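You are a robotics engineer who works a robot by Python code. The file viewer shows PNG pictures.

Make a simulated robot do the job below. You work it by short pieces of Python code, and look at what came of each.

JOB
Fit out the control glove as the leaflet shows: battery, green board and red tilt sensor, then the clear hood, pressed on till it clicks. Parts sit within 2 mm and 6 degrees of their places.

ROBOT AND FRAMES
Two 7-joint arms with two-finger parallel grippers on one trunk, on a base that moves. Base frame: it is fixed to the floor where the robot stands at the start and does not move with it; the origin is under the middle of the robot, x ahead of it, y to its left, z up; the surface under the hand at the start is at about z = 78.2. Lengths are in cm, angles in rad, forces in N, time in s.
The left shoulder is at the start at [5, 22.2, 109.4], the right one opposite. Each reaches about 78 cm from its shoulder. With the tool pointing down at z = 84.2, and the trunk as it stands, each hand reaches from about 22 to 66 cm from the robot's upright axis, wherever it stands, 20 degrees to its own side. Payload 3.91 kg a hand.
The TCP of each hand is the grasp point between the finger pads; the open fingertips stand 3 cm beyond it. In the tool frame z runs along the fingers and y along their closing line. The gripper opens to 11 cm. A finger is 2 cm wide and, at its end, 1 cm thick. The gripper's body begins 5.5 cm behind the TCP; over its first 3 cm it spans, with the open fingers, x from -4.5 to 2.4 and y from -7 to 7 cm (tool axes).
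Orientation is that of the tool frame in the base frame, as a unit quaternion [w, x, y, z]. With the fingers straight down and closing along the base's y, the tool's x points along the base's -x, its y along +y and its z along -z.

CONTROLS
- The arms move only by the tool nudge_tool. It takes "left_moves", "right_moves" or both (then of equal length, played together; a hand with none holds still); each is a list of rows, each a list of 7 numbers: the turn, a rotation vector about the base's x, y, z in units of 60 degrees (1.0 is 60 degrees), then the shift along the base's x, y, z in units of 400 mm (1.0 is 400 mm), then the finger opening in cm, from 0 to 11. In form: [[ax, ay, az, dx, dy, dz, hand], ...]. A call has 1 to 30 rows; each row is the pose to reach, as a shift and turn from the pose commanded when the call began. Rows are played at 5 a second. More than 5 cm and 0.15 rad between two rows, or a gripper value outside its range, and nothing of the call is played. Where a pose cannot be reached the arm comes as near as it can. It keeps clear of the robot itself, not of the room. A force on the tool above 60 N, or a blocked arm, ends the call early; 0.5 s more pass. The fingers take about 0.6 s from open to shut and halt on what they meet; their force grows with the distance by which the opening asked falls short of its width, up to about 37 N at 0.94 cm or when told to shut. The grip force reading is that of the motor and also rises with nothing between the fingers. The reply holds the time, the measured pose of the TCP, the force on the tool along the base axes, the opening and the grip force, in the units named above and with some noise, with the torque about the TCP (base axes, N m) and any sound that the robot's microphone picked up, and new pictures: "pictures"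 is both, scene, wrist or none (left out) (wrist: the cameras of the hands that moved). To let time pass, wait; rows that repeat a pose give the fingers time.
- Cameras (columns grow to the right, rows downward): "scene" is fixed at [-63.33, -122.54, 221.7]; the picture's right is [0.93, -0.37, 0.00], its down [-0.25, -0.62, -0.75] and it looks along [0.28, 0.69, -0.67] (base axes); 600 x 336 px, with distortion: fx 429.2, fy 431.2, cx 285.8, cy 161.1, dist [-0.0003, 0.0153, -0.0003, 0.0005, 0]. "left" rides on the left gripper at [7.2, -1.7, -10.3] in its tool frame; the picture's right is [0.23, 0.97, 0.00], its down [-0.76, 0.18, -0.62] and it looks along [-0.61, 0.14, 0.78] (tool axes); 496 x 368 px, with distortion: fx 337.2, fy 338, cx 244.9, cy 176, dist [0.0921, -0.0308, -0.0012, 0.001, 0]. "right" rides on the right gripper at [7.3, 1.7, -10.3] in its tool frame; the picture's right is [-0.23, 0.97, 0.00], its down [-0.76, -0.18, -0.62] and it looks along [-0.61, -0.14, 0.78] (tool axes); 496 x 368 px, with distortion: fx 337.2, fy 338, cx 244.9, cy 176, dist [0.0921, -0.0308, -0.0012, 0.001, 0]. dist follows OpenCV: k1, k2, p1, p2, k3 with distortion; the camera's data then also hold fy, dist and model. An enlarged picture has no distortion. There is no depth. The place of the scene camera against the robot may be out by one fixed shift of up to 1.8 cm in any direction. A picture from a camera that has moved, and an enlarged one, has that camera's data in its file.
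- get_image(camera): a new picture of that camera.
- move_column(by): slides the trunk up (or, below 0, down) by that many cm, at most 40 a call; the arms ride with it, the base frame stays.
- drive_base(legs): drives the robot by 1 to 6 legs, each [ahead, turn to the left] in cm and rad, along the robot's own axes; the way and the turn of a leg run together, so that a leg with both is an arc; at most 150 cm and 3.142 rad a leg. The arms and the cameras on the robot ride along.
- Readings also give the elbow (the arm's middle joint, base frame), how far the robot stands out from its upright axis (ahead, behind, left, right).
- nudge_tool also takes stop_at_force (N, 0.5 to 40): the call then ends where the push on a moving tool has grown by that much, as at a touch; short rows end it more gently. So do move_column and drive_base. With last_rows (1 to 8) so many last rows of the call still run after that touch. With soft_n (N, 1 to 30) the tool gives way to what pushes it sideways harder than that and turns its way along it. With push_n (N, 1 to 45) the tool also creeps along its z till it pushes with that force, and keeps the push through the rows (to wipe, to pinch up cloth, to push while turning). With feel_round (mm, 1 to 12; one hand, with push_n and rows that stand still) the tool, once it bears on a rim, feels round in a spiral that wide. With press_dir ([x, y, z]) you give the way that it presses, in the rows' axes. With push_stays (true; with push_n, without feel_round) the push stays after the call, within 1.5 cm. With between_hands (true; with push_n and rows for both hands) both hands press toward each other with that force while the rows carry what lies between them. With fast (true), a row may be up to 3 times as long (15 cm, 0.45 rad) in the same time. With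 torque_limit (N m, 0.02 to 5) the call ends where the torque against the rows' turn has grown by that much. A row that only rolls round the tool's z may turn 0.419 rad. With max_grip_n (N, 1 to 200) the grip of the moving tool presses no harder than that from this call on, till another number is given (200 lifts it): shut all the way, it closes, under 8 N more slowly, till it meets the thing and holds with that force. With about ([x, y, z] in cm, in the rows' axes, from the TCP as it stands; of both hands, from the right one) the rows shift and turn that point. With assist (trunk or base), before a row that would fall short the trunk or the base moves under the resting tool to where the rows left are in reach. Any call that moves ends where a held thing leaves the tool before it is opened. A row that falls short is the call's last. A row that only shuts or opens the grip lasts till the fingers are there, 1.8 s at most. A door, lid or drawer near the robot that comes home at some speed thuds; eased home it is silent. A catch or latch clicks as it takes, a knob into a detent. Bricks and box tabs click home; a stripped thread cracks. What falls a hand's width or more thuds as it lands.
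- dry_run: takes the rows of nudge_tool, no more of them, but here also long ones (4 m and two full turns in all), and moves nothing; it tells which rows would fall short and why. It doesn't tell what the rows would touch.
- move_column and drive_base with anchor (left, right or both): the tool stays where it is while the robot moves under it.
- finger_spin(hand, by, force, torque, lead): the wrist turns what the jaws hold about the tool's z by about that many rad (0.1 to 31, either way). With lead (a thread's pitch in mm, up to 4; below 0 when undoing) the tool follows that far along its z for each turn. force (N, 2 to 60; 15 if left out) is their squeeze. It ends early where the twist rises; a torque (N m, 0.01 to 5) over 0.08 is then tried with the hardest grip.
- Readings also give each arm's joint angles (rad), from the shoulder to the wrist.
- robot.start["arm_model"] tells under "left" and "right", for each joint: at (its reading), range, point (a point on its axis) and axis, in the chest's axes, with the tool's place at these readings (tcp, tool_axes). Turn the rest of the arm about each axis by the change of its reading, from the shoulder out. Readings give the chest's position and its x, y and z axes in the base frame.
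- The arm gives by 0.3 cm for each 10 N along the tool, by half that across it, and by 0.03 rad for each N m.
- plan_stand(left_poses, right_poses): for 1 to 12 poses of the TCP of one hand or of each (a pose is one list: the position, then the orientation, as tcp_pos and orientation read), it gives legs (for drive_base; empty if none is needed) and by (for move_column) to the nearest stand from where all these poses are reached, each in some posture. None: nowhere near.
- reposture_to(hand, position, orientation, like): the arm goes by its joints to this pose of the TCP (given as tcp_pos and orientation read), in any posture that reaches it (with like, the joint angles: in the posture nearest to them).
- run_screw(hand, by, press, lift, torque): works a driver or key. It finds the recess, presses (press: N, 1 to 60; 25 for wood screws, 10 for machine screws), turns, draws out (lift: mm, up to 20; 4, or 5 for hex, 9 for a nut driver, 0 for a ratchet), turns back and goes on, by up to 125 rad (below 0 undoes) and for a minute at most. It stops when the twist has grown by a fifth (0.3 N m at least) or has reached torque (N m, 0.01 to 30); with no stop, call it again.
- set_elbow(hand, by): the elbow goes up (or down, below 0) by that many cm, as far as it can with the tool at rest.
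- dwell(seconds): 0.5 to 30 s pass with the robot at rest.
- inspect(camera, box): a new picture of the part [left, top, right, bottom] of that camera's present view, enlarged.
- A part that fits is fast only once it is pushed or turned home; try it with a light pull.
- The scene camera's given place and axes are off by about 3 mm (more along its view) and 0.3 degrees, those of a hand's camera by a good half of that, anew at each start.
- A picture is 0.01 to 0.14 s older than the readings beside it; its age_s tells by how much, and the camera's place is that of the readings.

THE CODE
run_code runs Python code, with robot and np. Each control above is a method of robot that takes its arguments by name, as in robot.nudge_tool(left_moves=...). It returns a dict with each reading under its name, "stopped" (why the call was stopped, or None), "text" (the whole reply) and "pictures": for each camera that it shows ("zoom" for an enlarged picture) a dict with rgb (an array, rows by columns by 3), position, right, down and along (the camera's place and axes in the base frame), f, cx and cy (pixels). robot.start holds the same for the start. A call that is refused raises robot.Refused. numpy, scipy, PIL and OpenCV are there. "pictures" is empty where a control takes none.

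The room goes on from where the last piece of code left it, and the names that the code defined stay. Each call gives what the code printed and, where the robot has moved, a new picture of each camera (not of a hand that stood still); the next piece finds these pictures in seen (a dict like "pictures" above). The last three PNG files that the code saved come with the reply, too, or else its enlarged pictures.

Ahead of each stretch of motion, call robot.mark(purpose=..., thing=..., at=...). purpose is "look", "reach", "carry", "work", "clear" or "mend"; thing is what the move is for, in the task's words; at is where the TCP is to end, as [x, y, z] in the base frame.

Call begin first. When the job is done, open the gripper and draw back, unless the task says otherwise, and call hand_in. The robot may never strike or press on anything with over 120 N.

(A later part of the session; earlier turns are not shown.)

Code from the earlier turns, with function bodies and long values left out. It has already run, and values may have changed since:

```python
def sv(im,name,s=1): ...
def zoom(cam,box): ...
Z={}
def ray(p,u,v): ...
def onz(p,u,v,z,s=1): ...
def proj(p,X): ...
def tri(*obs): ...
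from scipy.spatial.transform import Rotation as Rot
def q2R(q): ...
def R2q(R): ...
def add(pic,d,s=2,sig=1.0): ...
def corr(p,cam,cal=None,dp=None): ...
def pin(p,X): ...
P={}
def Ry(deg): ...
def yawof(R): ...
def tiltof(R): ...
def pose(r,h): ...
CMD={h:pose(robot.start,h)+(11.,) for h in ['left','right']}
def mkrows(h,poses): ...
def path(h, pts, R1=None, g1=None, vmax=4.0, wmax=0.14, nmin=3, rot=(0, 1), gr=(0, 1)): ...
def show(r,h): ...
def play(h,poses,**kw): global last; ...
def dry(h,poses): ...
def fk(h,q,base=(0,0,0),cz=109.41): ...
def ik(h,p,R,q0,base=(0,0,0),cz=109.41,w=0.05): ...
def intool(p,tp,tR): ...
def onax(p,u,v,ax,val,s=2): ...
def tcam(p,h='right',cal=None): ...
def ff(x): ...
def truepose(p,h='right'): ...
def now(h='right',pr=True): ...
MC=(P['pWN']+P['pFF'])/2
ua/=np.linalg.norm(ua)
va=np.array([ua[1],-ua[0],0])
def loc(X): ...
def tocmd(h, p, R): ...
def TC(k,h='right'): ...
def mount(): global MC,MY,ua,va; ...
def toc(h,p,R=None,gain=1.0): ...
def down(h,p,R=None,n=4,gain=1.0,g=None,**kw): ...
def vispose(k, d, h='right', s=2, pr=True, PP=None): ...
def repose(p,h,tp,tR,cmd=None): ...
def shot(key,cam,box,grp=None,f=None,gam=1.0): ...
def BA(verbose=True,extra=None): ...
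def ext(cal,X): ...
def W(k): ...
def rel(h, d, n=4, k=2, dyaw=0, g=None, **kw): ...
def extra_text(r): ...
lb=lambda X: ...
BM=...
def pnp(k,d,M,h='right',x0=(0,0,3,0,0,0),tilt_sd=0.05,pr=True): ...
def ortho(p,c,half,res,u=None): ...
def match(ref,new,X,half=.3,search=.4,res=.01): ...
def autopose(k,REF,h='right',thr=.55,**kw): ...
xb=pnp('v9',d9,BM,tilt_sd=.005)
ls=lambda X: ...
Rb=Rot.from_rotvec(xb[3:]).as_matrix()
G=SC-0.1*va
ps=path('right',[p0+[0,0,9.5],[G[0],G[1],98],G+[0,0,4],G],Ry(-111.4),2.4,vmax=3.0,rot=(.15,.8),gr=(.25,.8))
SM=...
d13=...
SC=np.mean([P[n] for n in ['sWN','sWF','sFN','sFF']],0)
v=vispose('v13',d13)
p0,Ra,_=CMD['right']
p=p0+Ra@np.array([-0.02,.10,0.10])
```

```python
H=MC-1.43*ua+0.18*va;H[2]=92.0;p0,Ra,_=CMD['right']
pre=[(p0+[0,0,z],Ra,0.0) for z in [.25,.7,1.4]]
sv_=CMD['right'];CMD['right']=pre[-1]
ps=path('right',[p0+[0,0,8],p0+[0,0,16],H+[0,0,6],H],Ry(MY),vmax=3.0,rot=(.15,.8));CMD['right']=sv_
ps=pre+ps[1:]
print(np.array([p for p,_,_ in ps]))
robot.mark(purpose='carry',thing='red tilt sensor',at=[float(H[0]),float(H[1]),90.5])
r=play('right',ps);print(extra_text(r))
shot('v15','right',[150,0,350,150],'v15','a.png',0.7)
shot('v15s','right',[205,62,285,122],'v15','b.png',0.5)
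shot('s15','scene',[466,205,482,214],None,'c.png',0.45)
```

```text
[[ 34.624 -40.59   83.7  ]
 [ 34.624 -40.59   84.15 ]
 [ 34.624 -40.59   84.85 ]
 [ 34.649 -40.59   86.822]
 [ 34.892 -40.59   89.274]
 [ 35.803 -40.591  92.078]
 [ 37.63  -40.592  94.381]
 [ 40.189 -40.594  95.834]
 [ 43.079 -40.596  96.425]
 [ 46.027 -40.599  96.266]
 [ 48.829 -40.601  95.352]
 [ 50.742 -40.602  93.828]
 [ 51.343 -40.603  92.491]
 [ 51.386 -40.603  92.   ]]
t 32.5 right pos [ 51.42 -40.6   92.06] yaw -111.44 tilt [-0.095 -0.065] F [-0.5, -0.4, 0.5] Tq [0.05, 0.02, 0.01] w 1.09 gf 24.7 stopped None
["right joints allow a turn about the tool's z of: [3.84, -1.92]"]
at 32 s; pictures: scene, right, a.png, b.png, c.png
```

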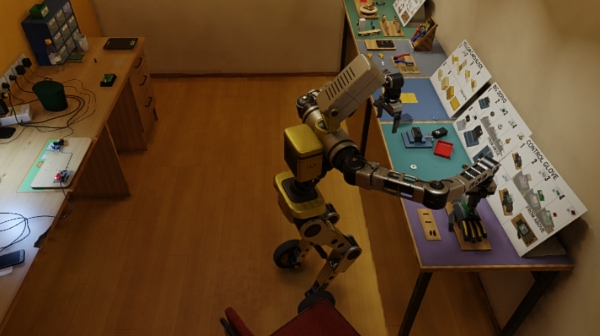

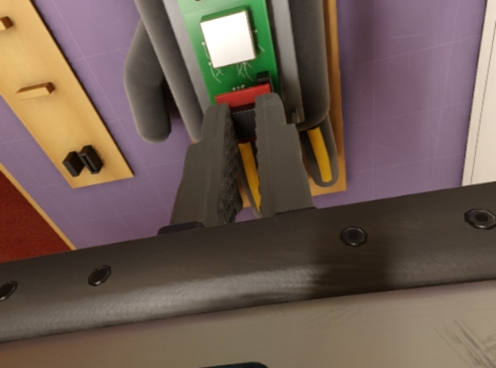

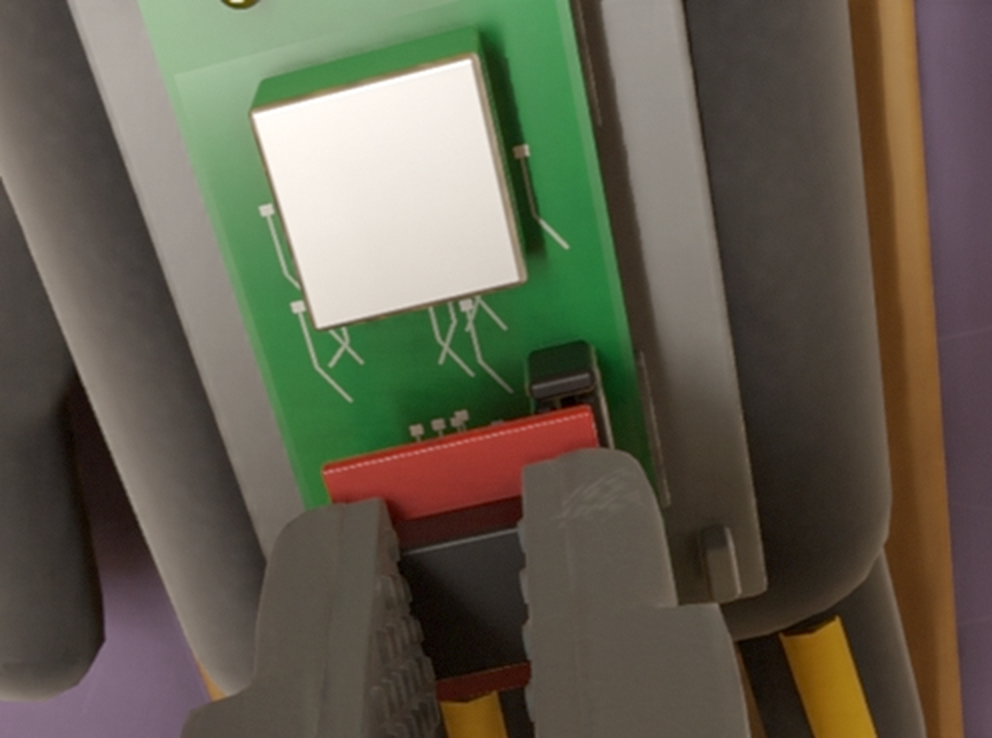

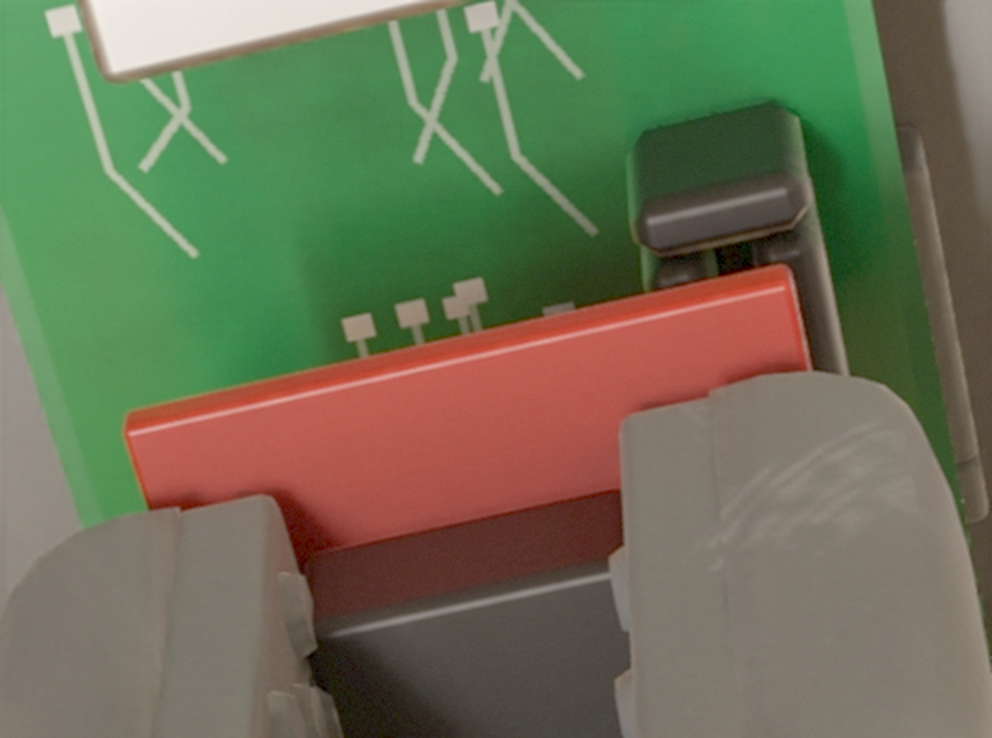

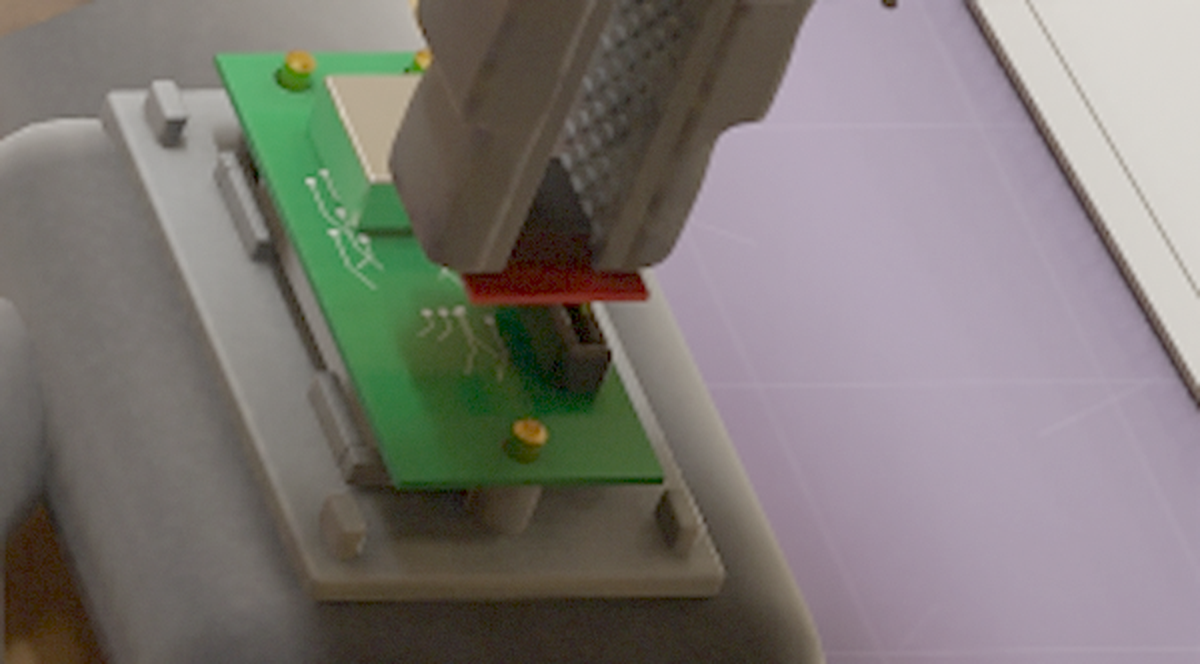

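```python
cb9=intool(TC('v9'),xb[:3],Rb)
for n,uv in dict(q1=(342.5,370.5),q2=(366,441),q3=(556,328),q4=(464,532.5),q5=(482,528.5),q6=(502.5,522),t1=(411,510),t2=(592,400),t3=(542,504)).items(): BM[n]=tuple(onax(cb9,*uv,2,0))
cbs=intool(TC('v12s'),xb[:3],Rb)
for n,uv in dict(q5=(58,250),q6=(125,228),t3=(269,170)).items(): print(n,np.array(BM[n]),onax(cbs,*uv,2,0))
d15=dict(canWN=(248,110),canWF=(476,51),canFF=(528,283),canFN=(315,332),q1=(266,210.5),q2=(298,306),q3=(521,151),q4=(416.5,430),q5=(438,424.5),q6=(461,415),t1=(352,401),t2=(568,247),t3=(511,392))
x15=pnp('v15',d15,BM,x0=(1.4,0,5,0,0,0),tilt_sd=.003)
SLOT=np.array([-1.42,1.105,-.72])
sl=Rot.from_rotvec(x15[3:]).apply(SLOT)+x15[:3];print('slot in tool',sl)
ct=TC('v15s')
for zt in [3.1,3.2,3.3]:
    a,b=onax(ct,122,436,2,zt),onax(ct,794,282,2,zt);print(zt,a,b,np.linalg.norm(a-b),'chip far',onax(TC('v15'),480,670,2,zt-.6),'pcb far',onax(TC('v15'),480,693,2,zt))
R15=Z['v15']['tool'][1]
BW=MC+(-.03)*ua+(-.03)*va+[0,0,1.38]
cs=W('s15')
print('board corners',[loc(onz(cs,u,v,MC[2]+1.38,2)) for u,v in [(216,54),(398,484),(662,481)]],loc(onz(cs,109,91,MC[2],2)),loc(onz(cs,724,578,MC[2],2)))
t15=BW-R15@x15[:3];print('tcp',t15)
for zt in [3.1,3.2,3.3]: print(zt,[R15.T@(onz(cs,u,v,t15[2]-zt,2)-t15) for u,v in [(474,298),(649,295)]])
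for zt in [3.9,4.1,4.3]: print('pin tip',zt,R15.T@(onz(cs,585,316,t15[2]-zt,2)-t15))
shot('v15h','right',[50,130,115,190],'v15','a.png',0.4)
```

```text
q5 [-0.933 -0.221  0.   ] [-0.933 -0.218  0.   ]
q6 [-0.896  0.044  0.   ] [-0.895  0.034  0.   ]
t3 [-0.75   0.563 -0.   ] [-0.771  0.577  0.   ]
v15 in tool [ 1.346 -0.071  5.453] rot deg [0.141 0.223 0.091] rms 0.69
slot in tool [-0.078  1.034  4.742]
3.1 [ 1.234 -1.102  3.1  ] [1.251 1.291 3.1  ] 2.3936771219944974 chip far [-0.666 -0.136  2.5  ] pcb far [-1.287 -0.278  3.1  ]
3.2 [ 1.189 -1.123  3.2  ] [1.206 1.288 3.2  ] 2.411339194212077 chip far [-0.728 -0.15   2.6  ] pcb far [-1.351 -0.293  3.2  ]
3.3 [ 1.144 -1.143  3.3  ] [1.161 1.286 3.3  ] 2.4290012664296565 chip far [-0.79  -0.164  2.7  ] pcb far [-1.414 -0.307  3.3  ]
board corners [array([ 3.915, -1.784,  1.38 ]), array([-3.944, -1.83 ,  1.38 ]), array([-3.955,  1.731,  1.38 ])] [ 4.507 -2.728  0.   ] [-4.497  2.788  0.   ]
tcp [ 51.281 -40.495  91.846]
3.1 [array([-1.354, -1.1  ,  3.104]), array([-1.337,  1.258,  3.101])]
3.2 [array([-1.266, -1.042,  3.203]), array([-1.249,  1.318,  3.2  ])]
3.3 [array([-1.177, -0.984,  3.303]), array([-1.16 ,  1.377,  3.3  ])]
pin tip 3.9 [-0.991  0.746  3.901]
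pin tip 4.1 [-0.814  0.863  4.1  ]
pin tip 4.3 [-0.637  0.98   4.3  ]
at 32 s; pictures: a.png
```

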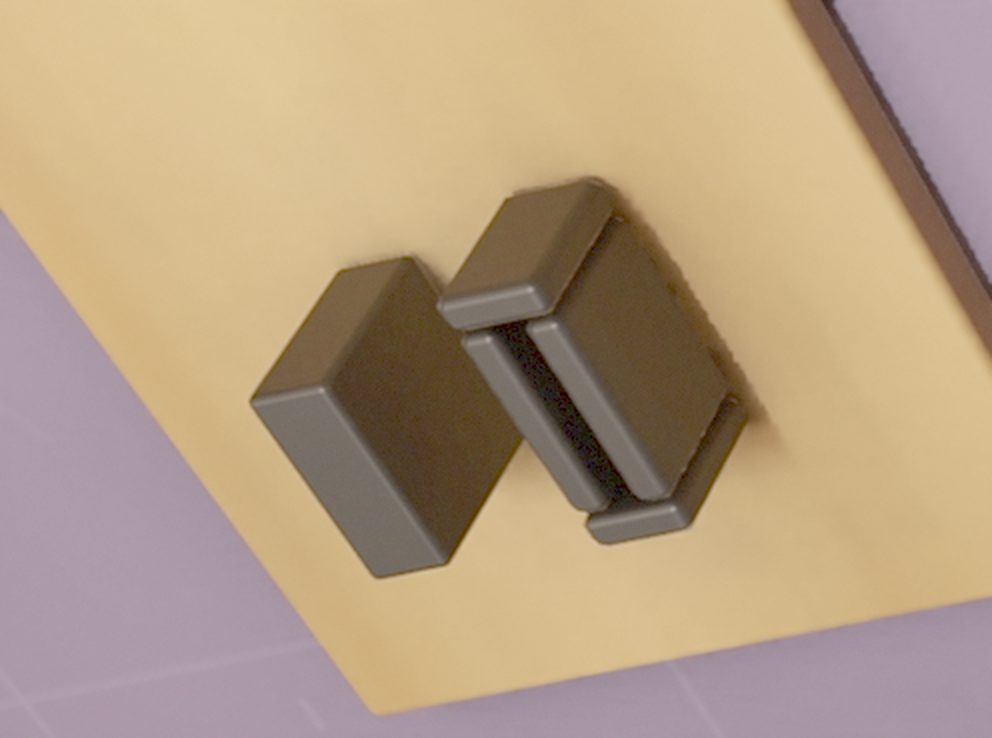

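```python
print('socket front',onax(ct,637,210,2,4.74),onax(ct,812,176,2,4.74),'gap',onax(ct,734,262,2,4.82))
PIN=np.array([-.045,.895,4.15])
d=R15@np.array([sl[0]-PIN[0],sl[1]-PIN[1]-.02,.38])
r=rel('right',d,n=2,k=1,stop_at_force=3)
def boardcam(k,x):
    return intool(TC(k),x[:3],Rot.from_rotvec(x[3:]).as_matrix())
def track(kref,xref,k,xpred,names,M=BM):
    a=boardcam(kref,xref);b=boardcam(k,xpred);d={}
    for n in names:
        uv,sc=match(a,b,np.array(M[n],float),half=.2,search=.3)
        if sc>.7 and 15<uv[0]<975 and 15<uv[1]<720: d[n]=uv
    print(list(d));return pnp(k,d,M,x0=xpred,tilt_sd=.003)
shot('v16','right',[150,0,350,150],'v16','a.png',0.7)
shot('v16s','right',[205,62,285,122],'v16','b.png',0.5)
shot('s16','scene',[466,205,482,214],None,'c.png',0.45)
x16=track('v15',x15,'v16',x15+[.03,-.12,-.38,0,0,0],[n for n in d15 if n not in('q4','q5','q6')])
sl=Rot.from_rotvec(x16[3:]).apply(SLOT)+x16[:3];print('slot - pins',sl-PIN)
```

```text
socket front [0.937 0.722 4.74 ] [0.915 1.391 4.74 ] gap [0.613 1.036 4.82 ]
t 33.4 right pos [ 51.34 -40.56  91.67] yaw -111.44 tilt [-0.095 -0.065] F [-0.2, -0.1, -0.2] Tq [-0.03, 0.0, 0.0] w 1.09 gf 24.3 stopped None
['canWN', 'canWF', 'canFF', 'canFN', 'q1', 'q2', 'q3', 't1', 't2']
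v16 in tool [ 1.278 -0.135  5.115] rot deg [0.105 0.029 0.097] rms 0.26
slot - pins [-0.099  0.073  0.248]
at 33 s; pictures: scene, right, a.png, b.png, c.png
```

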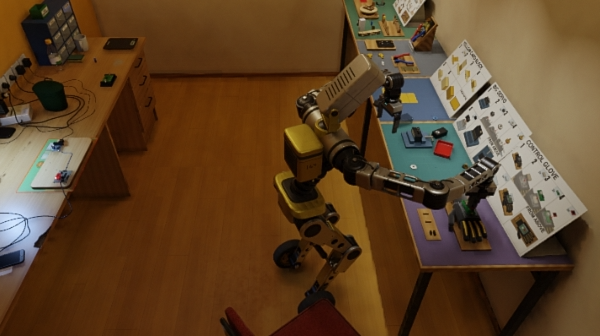

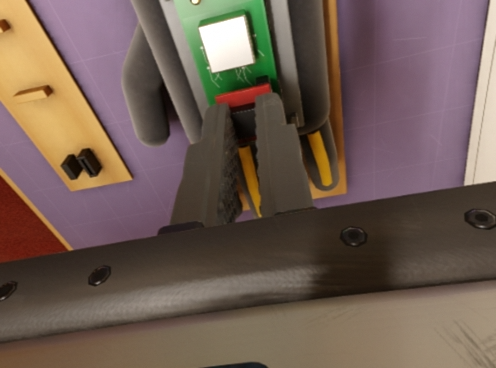

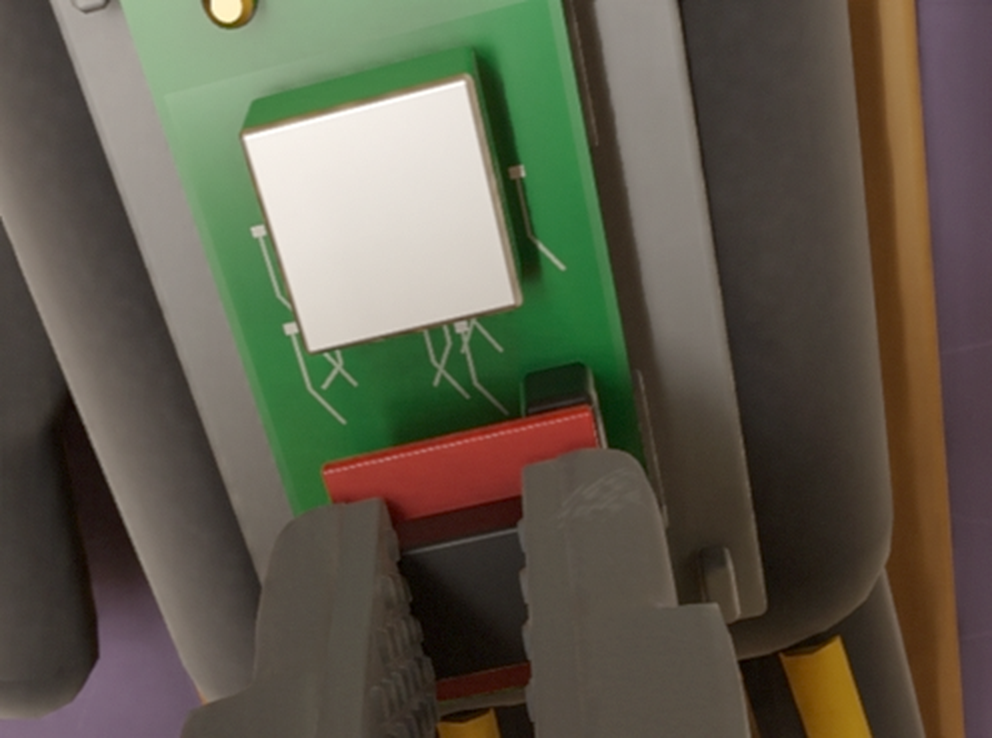

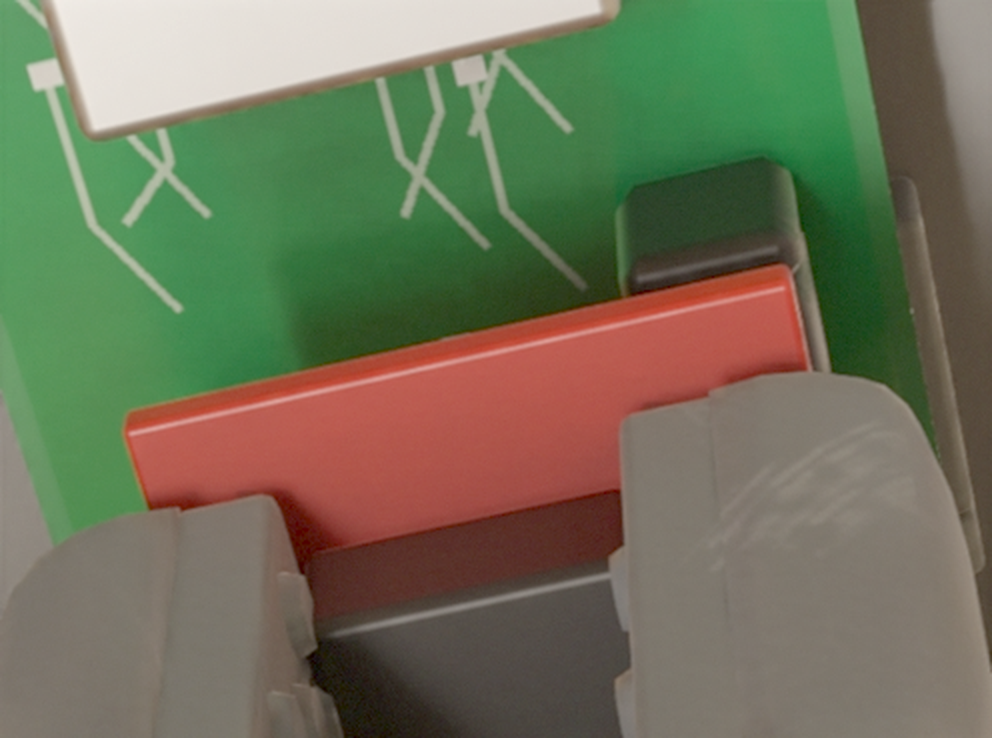

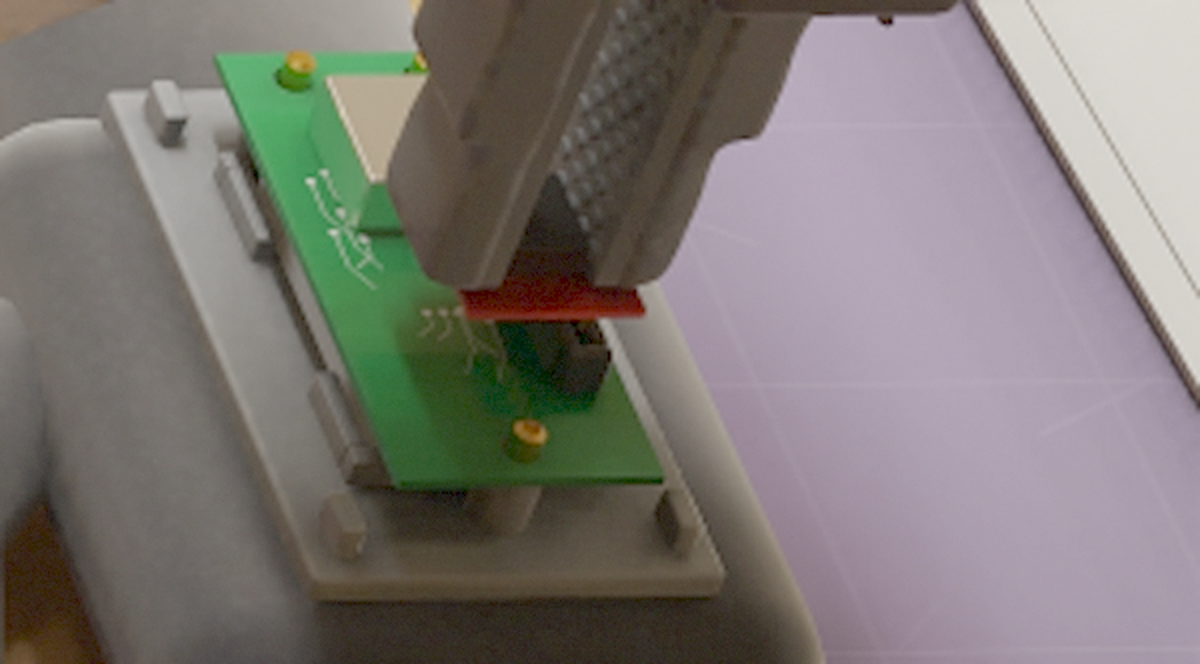

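```python
TN=['canWN','canWF','canFF','canFN','q1','q2','q3','t1','t2']
def sens_step(i,dt,xprev,kprev,**kw):
    r=rel('right',R15@np.array(dt),**kw);print(extra_text(r))
    shot(f'v{i}','right',[150,0,350,150],f'v{i}','a.png',0.7)
    shot(f'v{i}s','right',[205,62,285,122],f'v{i}','b.png',0.5)
    shot(f's{i}','scene',[466,205,482,214],None,'c.png',0.45)
    x=track(kprev,xprev,f'v{i}',xprev-np.r_[dt,0,0,0],TN)
    print('slot - pins',Rot.from_rotvec(x[3:]).apply(SLOT)+x[:3]-PIN);return x
x17=sens_step(17,[-.085,.075,.18],x16,'v16',n=2,k=1,stop_at_force=3)
```

```text
t 34.1 right pos [ 51.47 -40.84  91.45] yaw -111.44 tilt [-0.254 -0.034] F [-0.6, 0.5, 0.0] Tq [0.0, 0.02, 0.02] w 1.09 gf 24.5 stopped None
["right joints allow a turn about the tool's z of: [4.014, -1.92]"]
['canWN', 'canWF', 'canFF', 'canFN', 'q1', 'q2', 'q3', 't1', 't2']
v17 in tool [ 1.479 -0.296  4.954] rot deg [0.219 0.009 0.13 ] rms 0.37
slot - pins [ 0.101 -0.086  0.088]
at 34 s; pictures: scene, a.png, b.png, c.png
```

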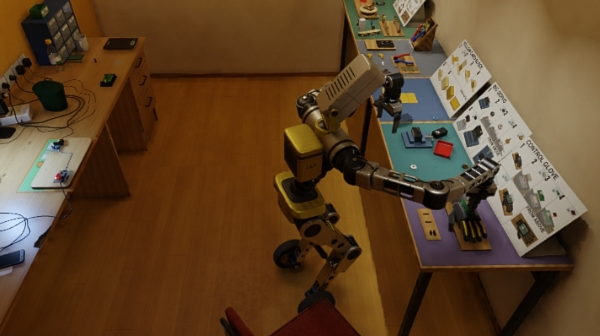

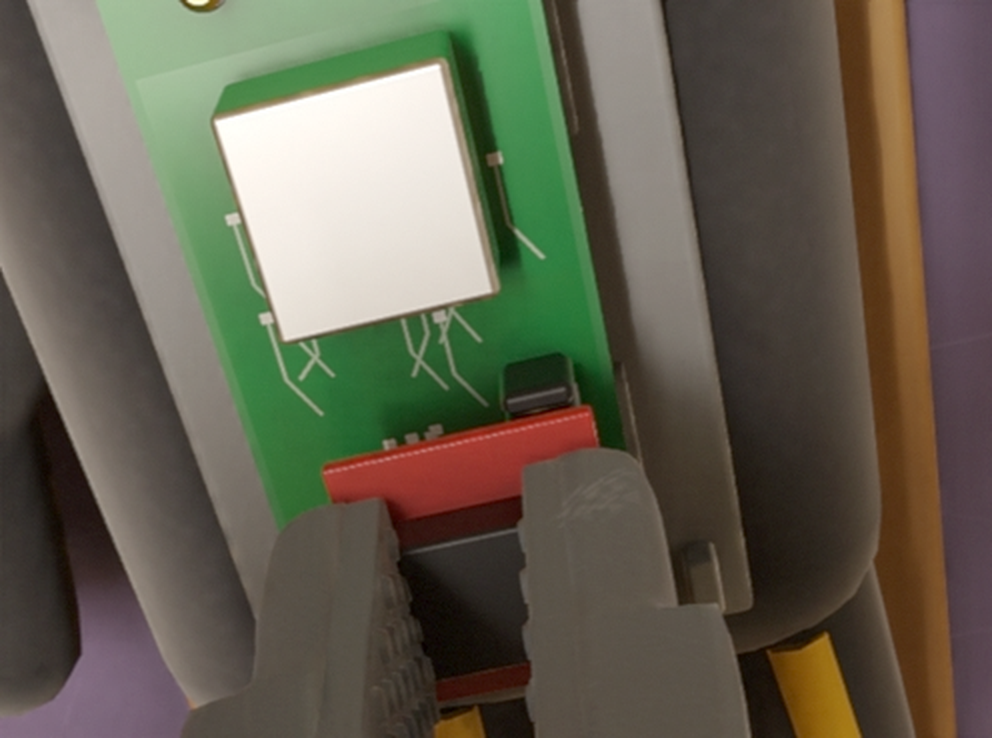

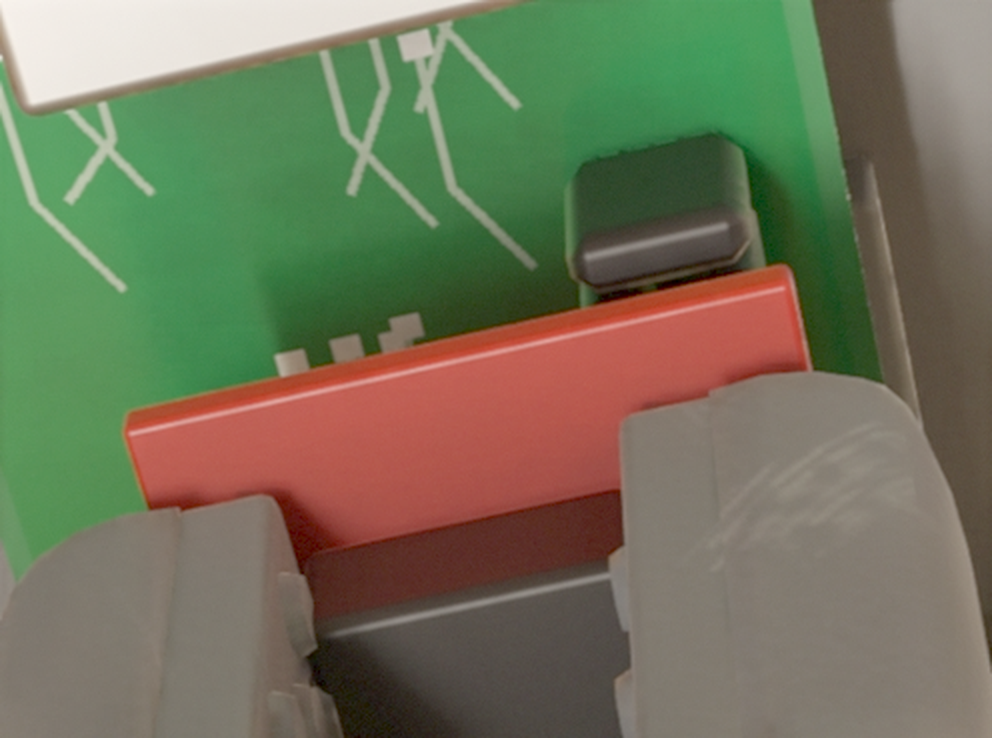

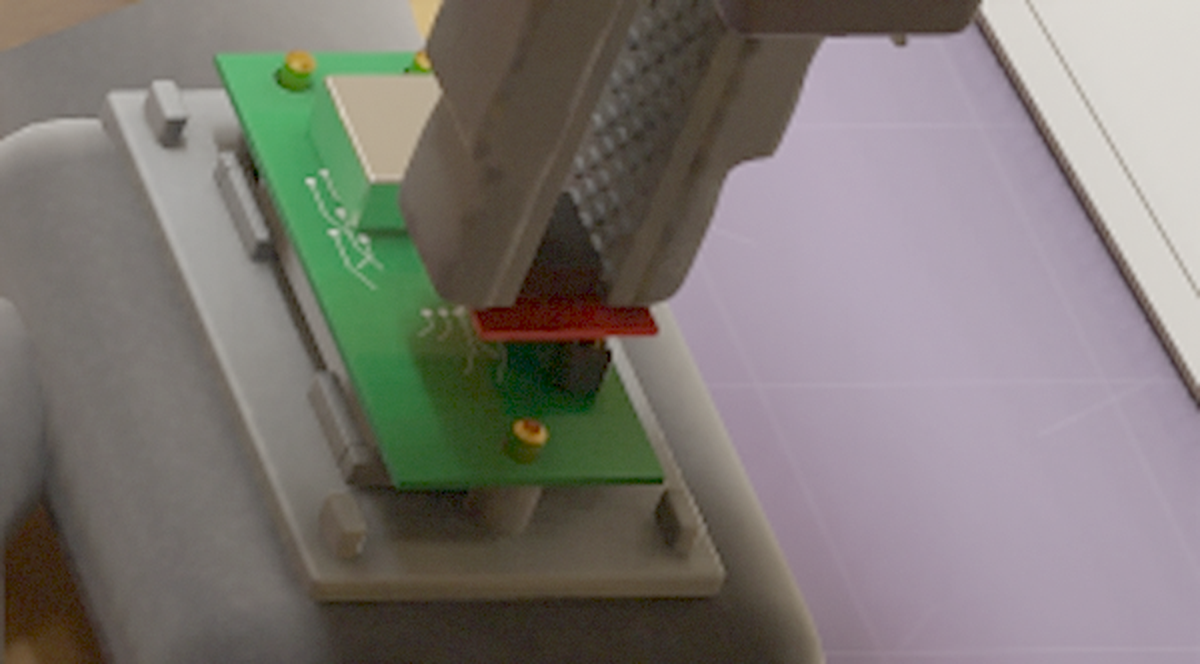

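```python
cprev=CMD['right'][0].copy()
x18=sens_step(18,[.06,-.05,.36],x17,'v17',n=4,k=1,stop_at_force=3)
```

```text
t 35.3 right pos [ 51.45 -40.64  91.05] yaw -111.44 tilt [-0.095 -0.065] F [0.0, 0.4, 1.1] Tq [0.03, 0.01, 0.05] w 1.09 gf 24.5 stopped None
["right joints allow a turn about the tool's z of: [4.014, -1.92]"]
['canWN', 'canWF', 'canFF', 'canFN', 'q1', 'q2', 'q3', 't1', 't2']
v18 in tool [ 1.396 -0.255  4.627] rot deg [ 0.379 -0.019  0.059] rms 0.63
slot - pins [ 0.02  -0.041 -0.236]
at 35 s; pictures: scene, a.png, b.png, c.png
```

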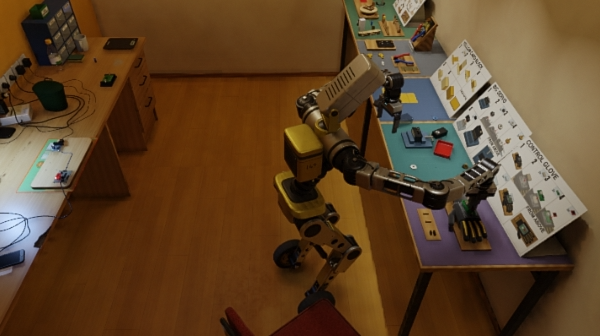

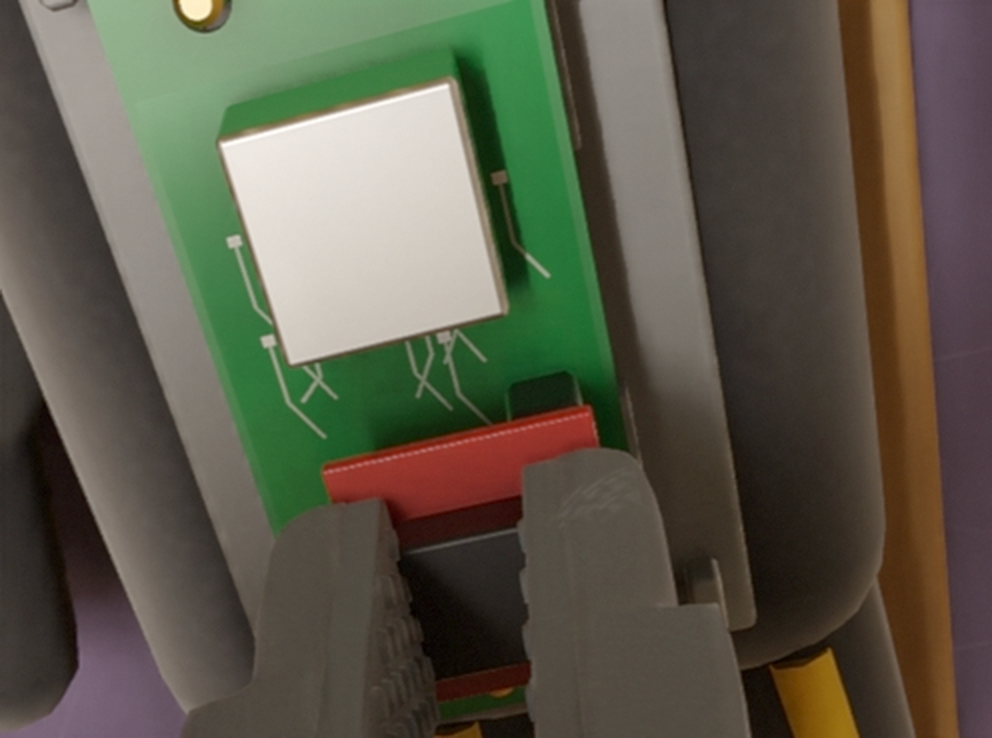

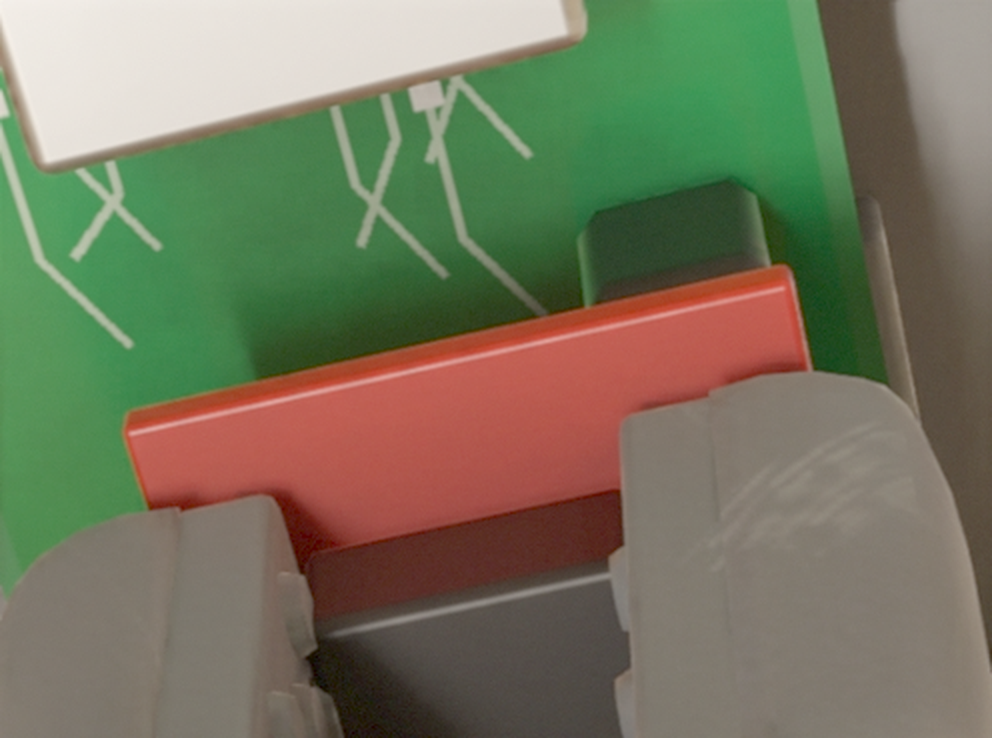

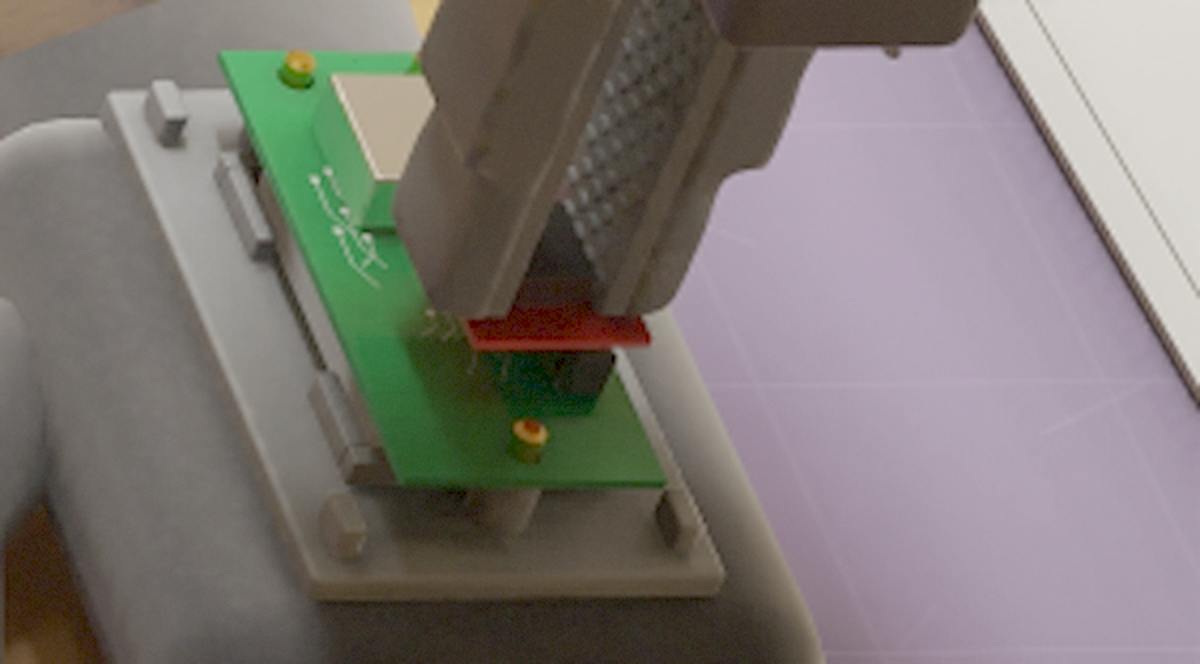

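```python
robot.mark(purpose='work',thing='red tilt sensor',at=[51.4,-40.65,90.6])
cprev=CMD['right'][0].copy()
x19=sens_step(19,[.0,-.06,.35],x18,'v18',n=4,k=1,stop_at_force=6)
```

```text
t 36.2 right pos [ 51.59 -40.68  90.97] yaw -111.44 tilt [-0.319  0.06 ] F [-0.1, 2.8, 2.7] Tq [0.1, 0.07, 0.01] w 1.09 gf 24.8 stopped None
["right joints allow a turn about the tool's z of: [4.014, -1.92]", 'heard: snap']
['canWN', 'canWF', 'canFF', 'canFN', 'q1', 'q2', 'q3', 't1', 't2']
v19 in tool [ 1.327 -0.233  4.438] rot deg [-0.009  0.204  0.442] rms 0.75
slot - pins [-0.059 -0.035 -0.427]
at 36 s; pictures: scene, a.png, b.png, c.png
```

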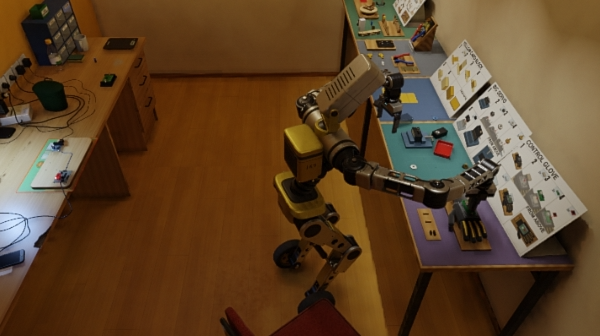

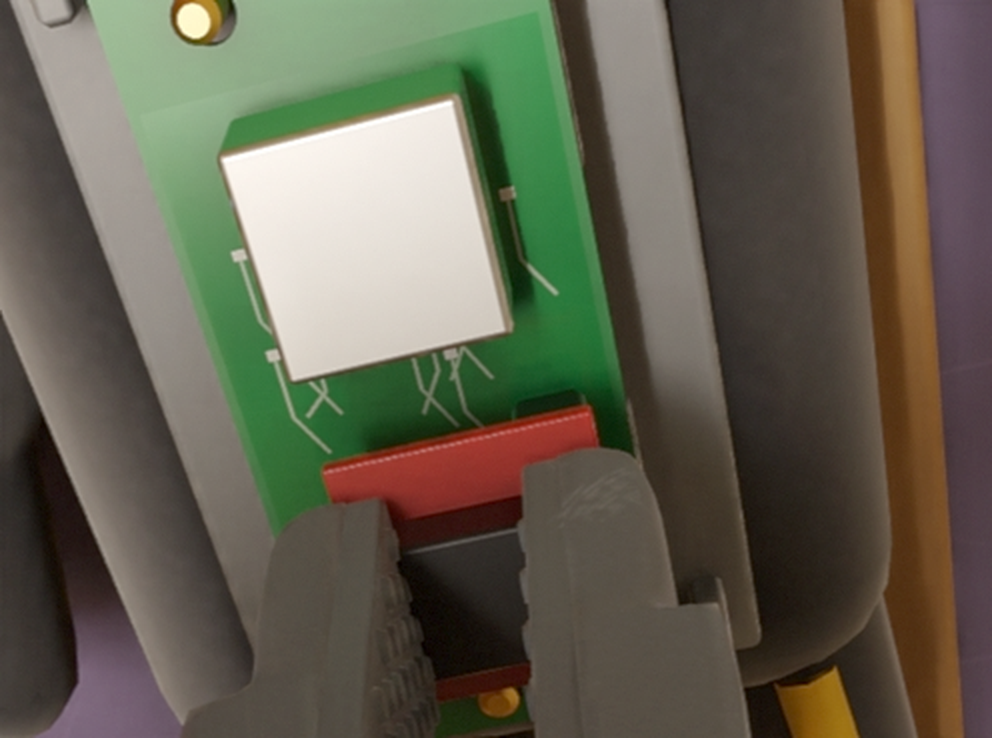

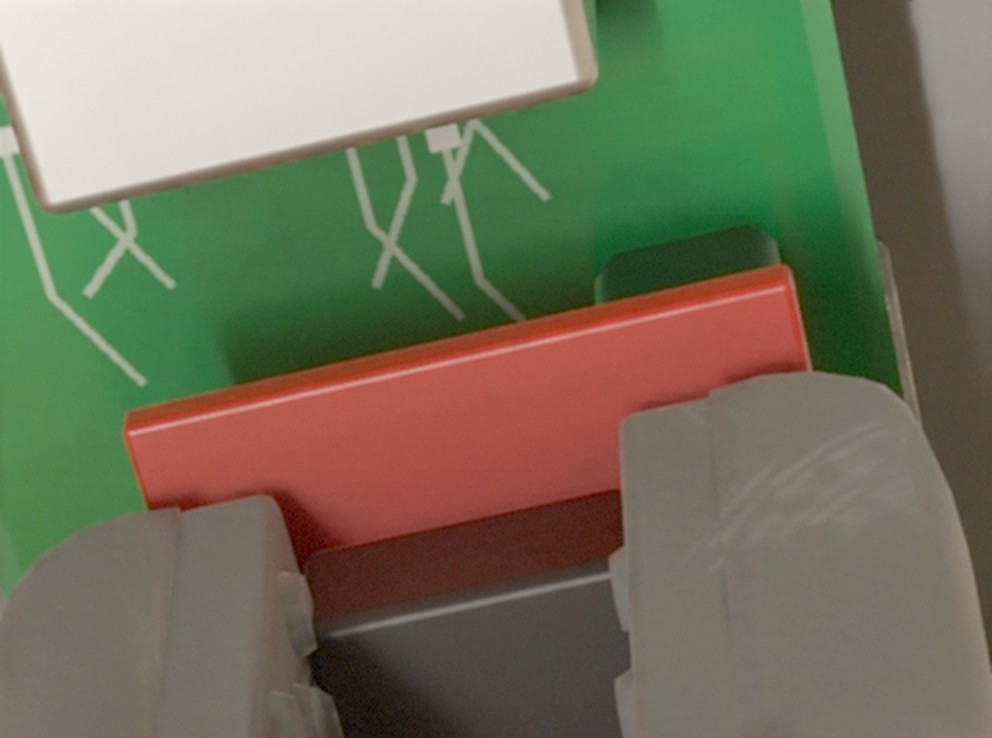

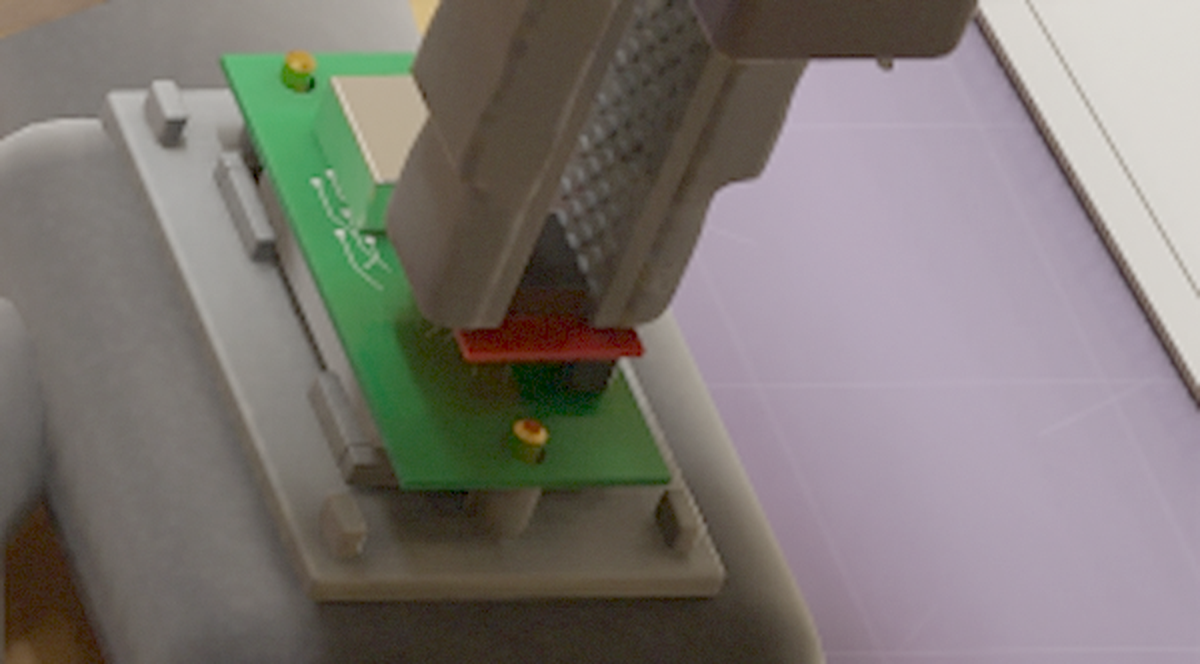

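```python
x20=sens_step(20,[.03,-.01,.2],x19,'v19',n=2,k=1,stop_at_force=9)
```

```text
t 36.8 right pos [ 51.57 -40.67  90.97] yaw -111.44 tilt [0. 0.] F [1.9, 0.5, 3.5] Tq [-0.02, -0.09, -0.01] w 1.09 gf 24.6 stopped None
["right joints allow a turn about the tool's z of: [4.014, -1.92]"]
['canWN', 'canWF', 'canFF', 'canFN', 'q1', 'q2', 'q3', 't1', 't2']
v20 in tool [ 1.318 -0.237  4.464] rot deg [0.047 0.062 0.521] rms 0.25
slot - pins [-0.068 -0.039 -0.403]
at 37 s; pictures: scene, a.png, b.png, c.png
```

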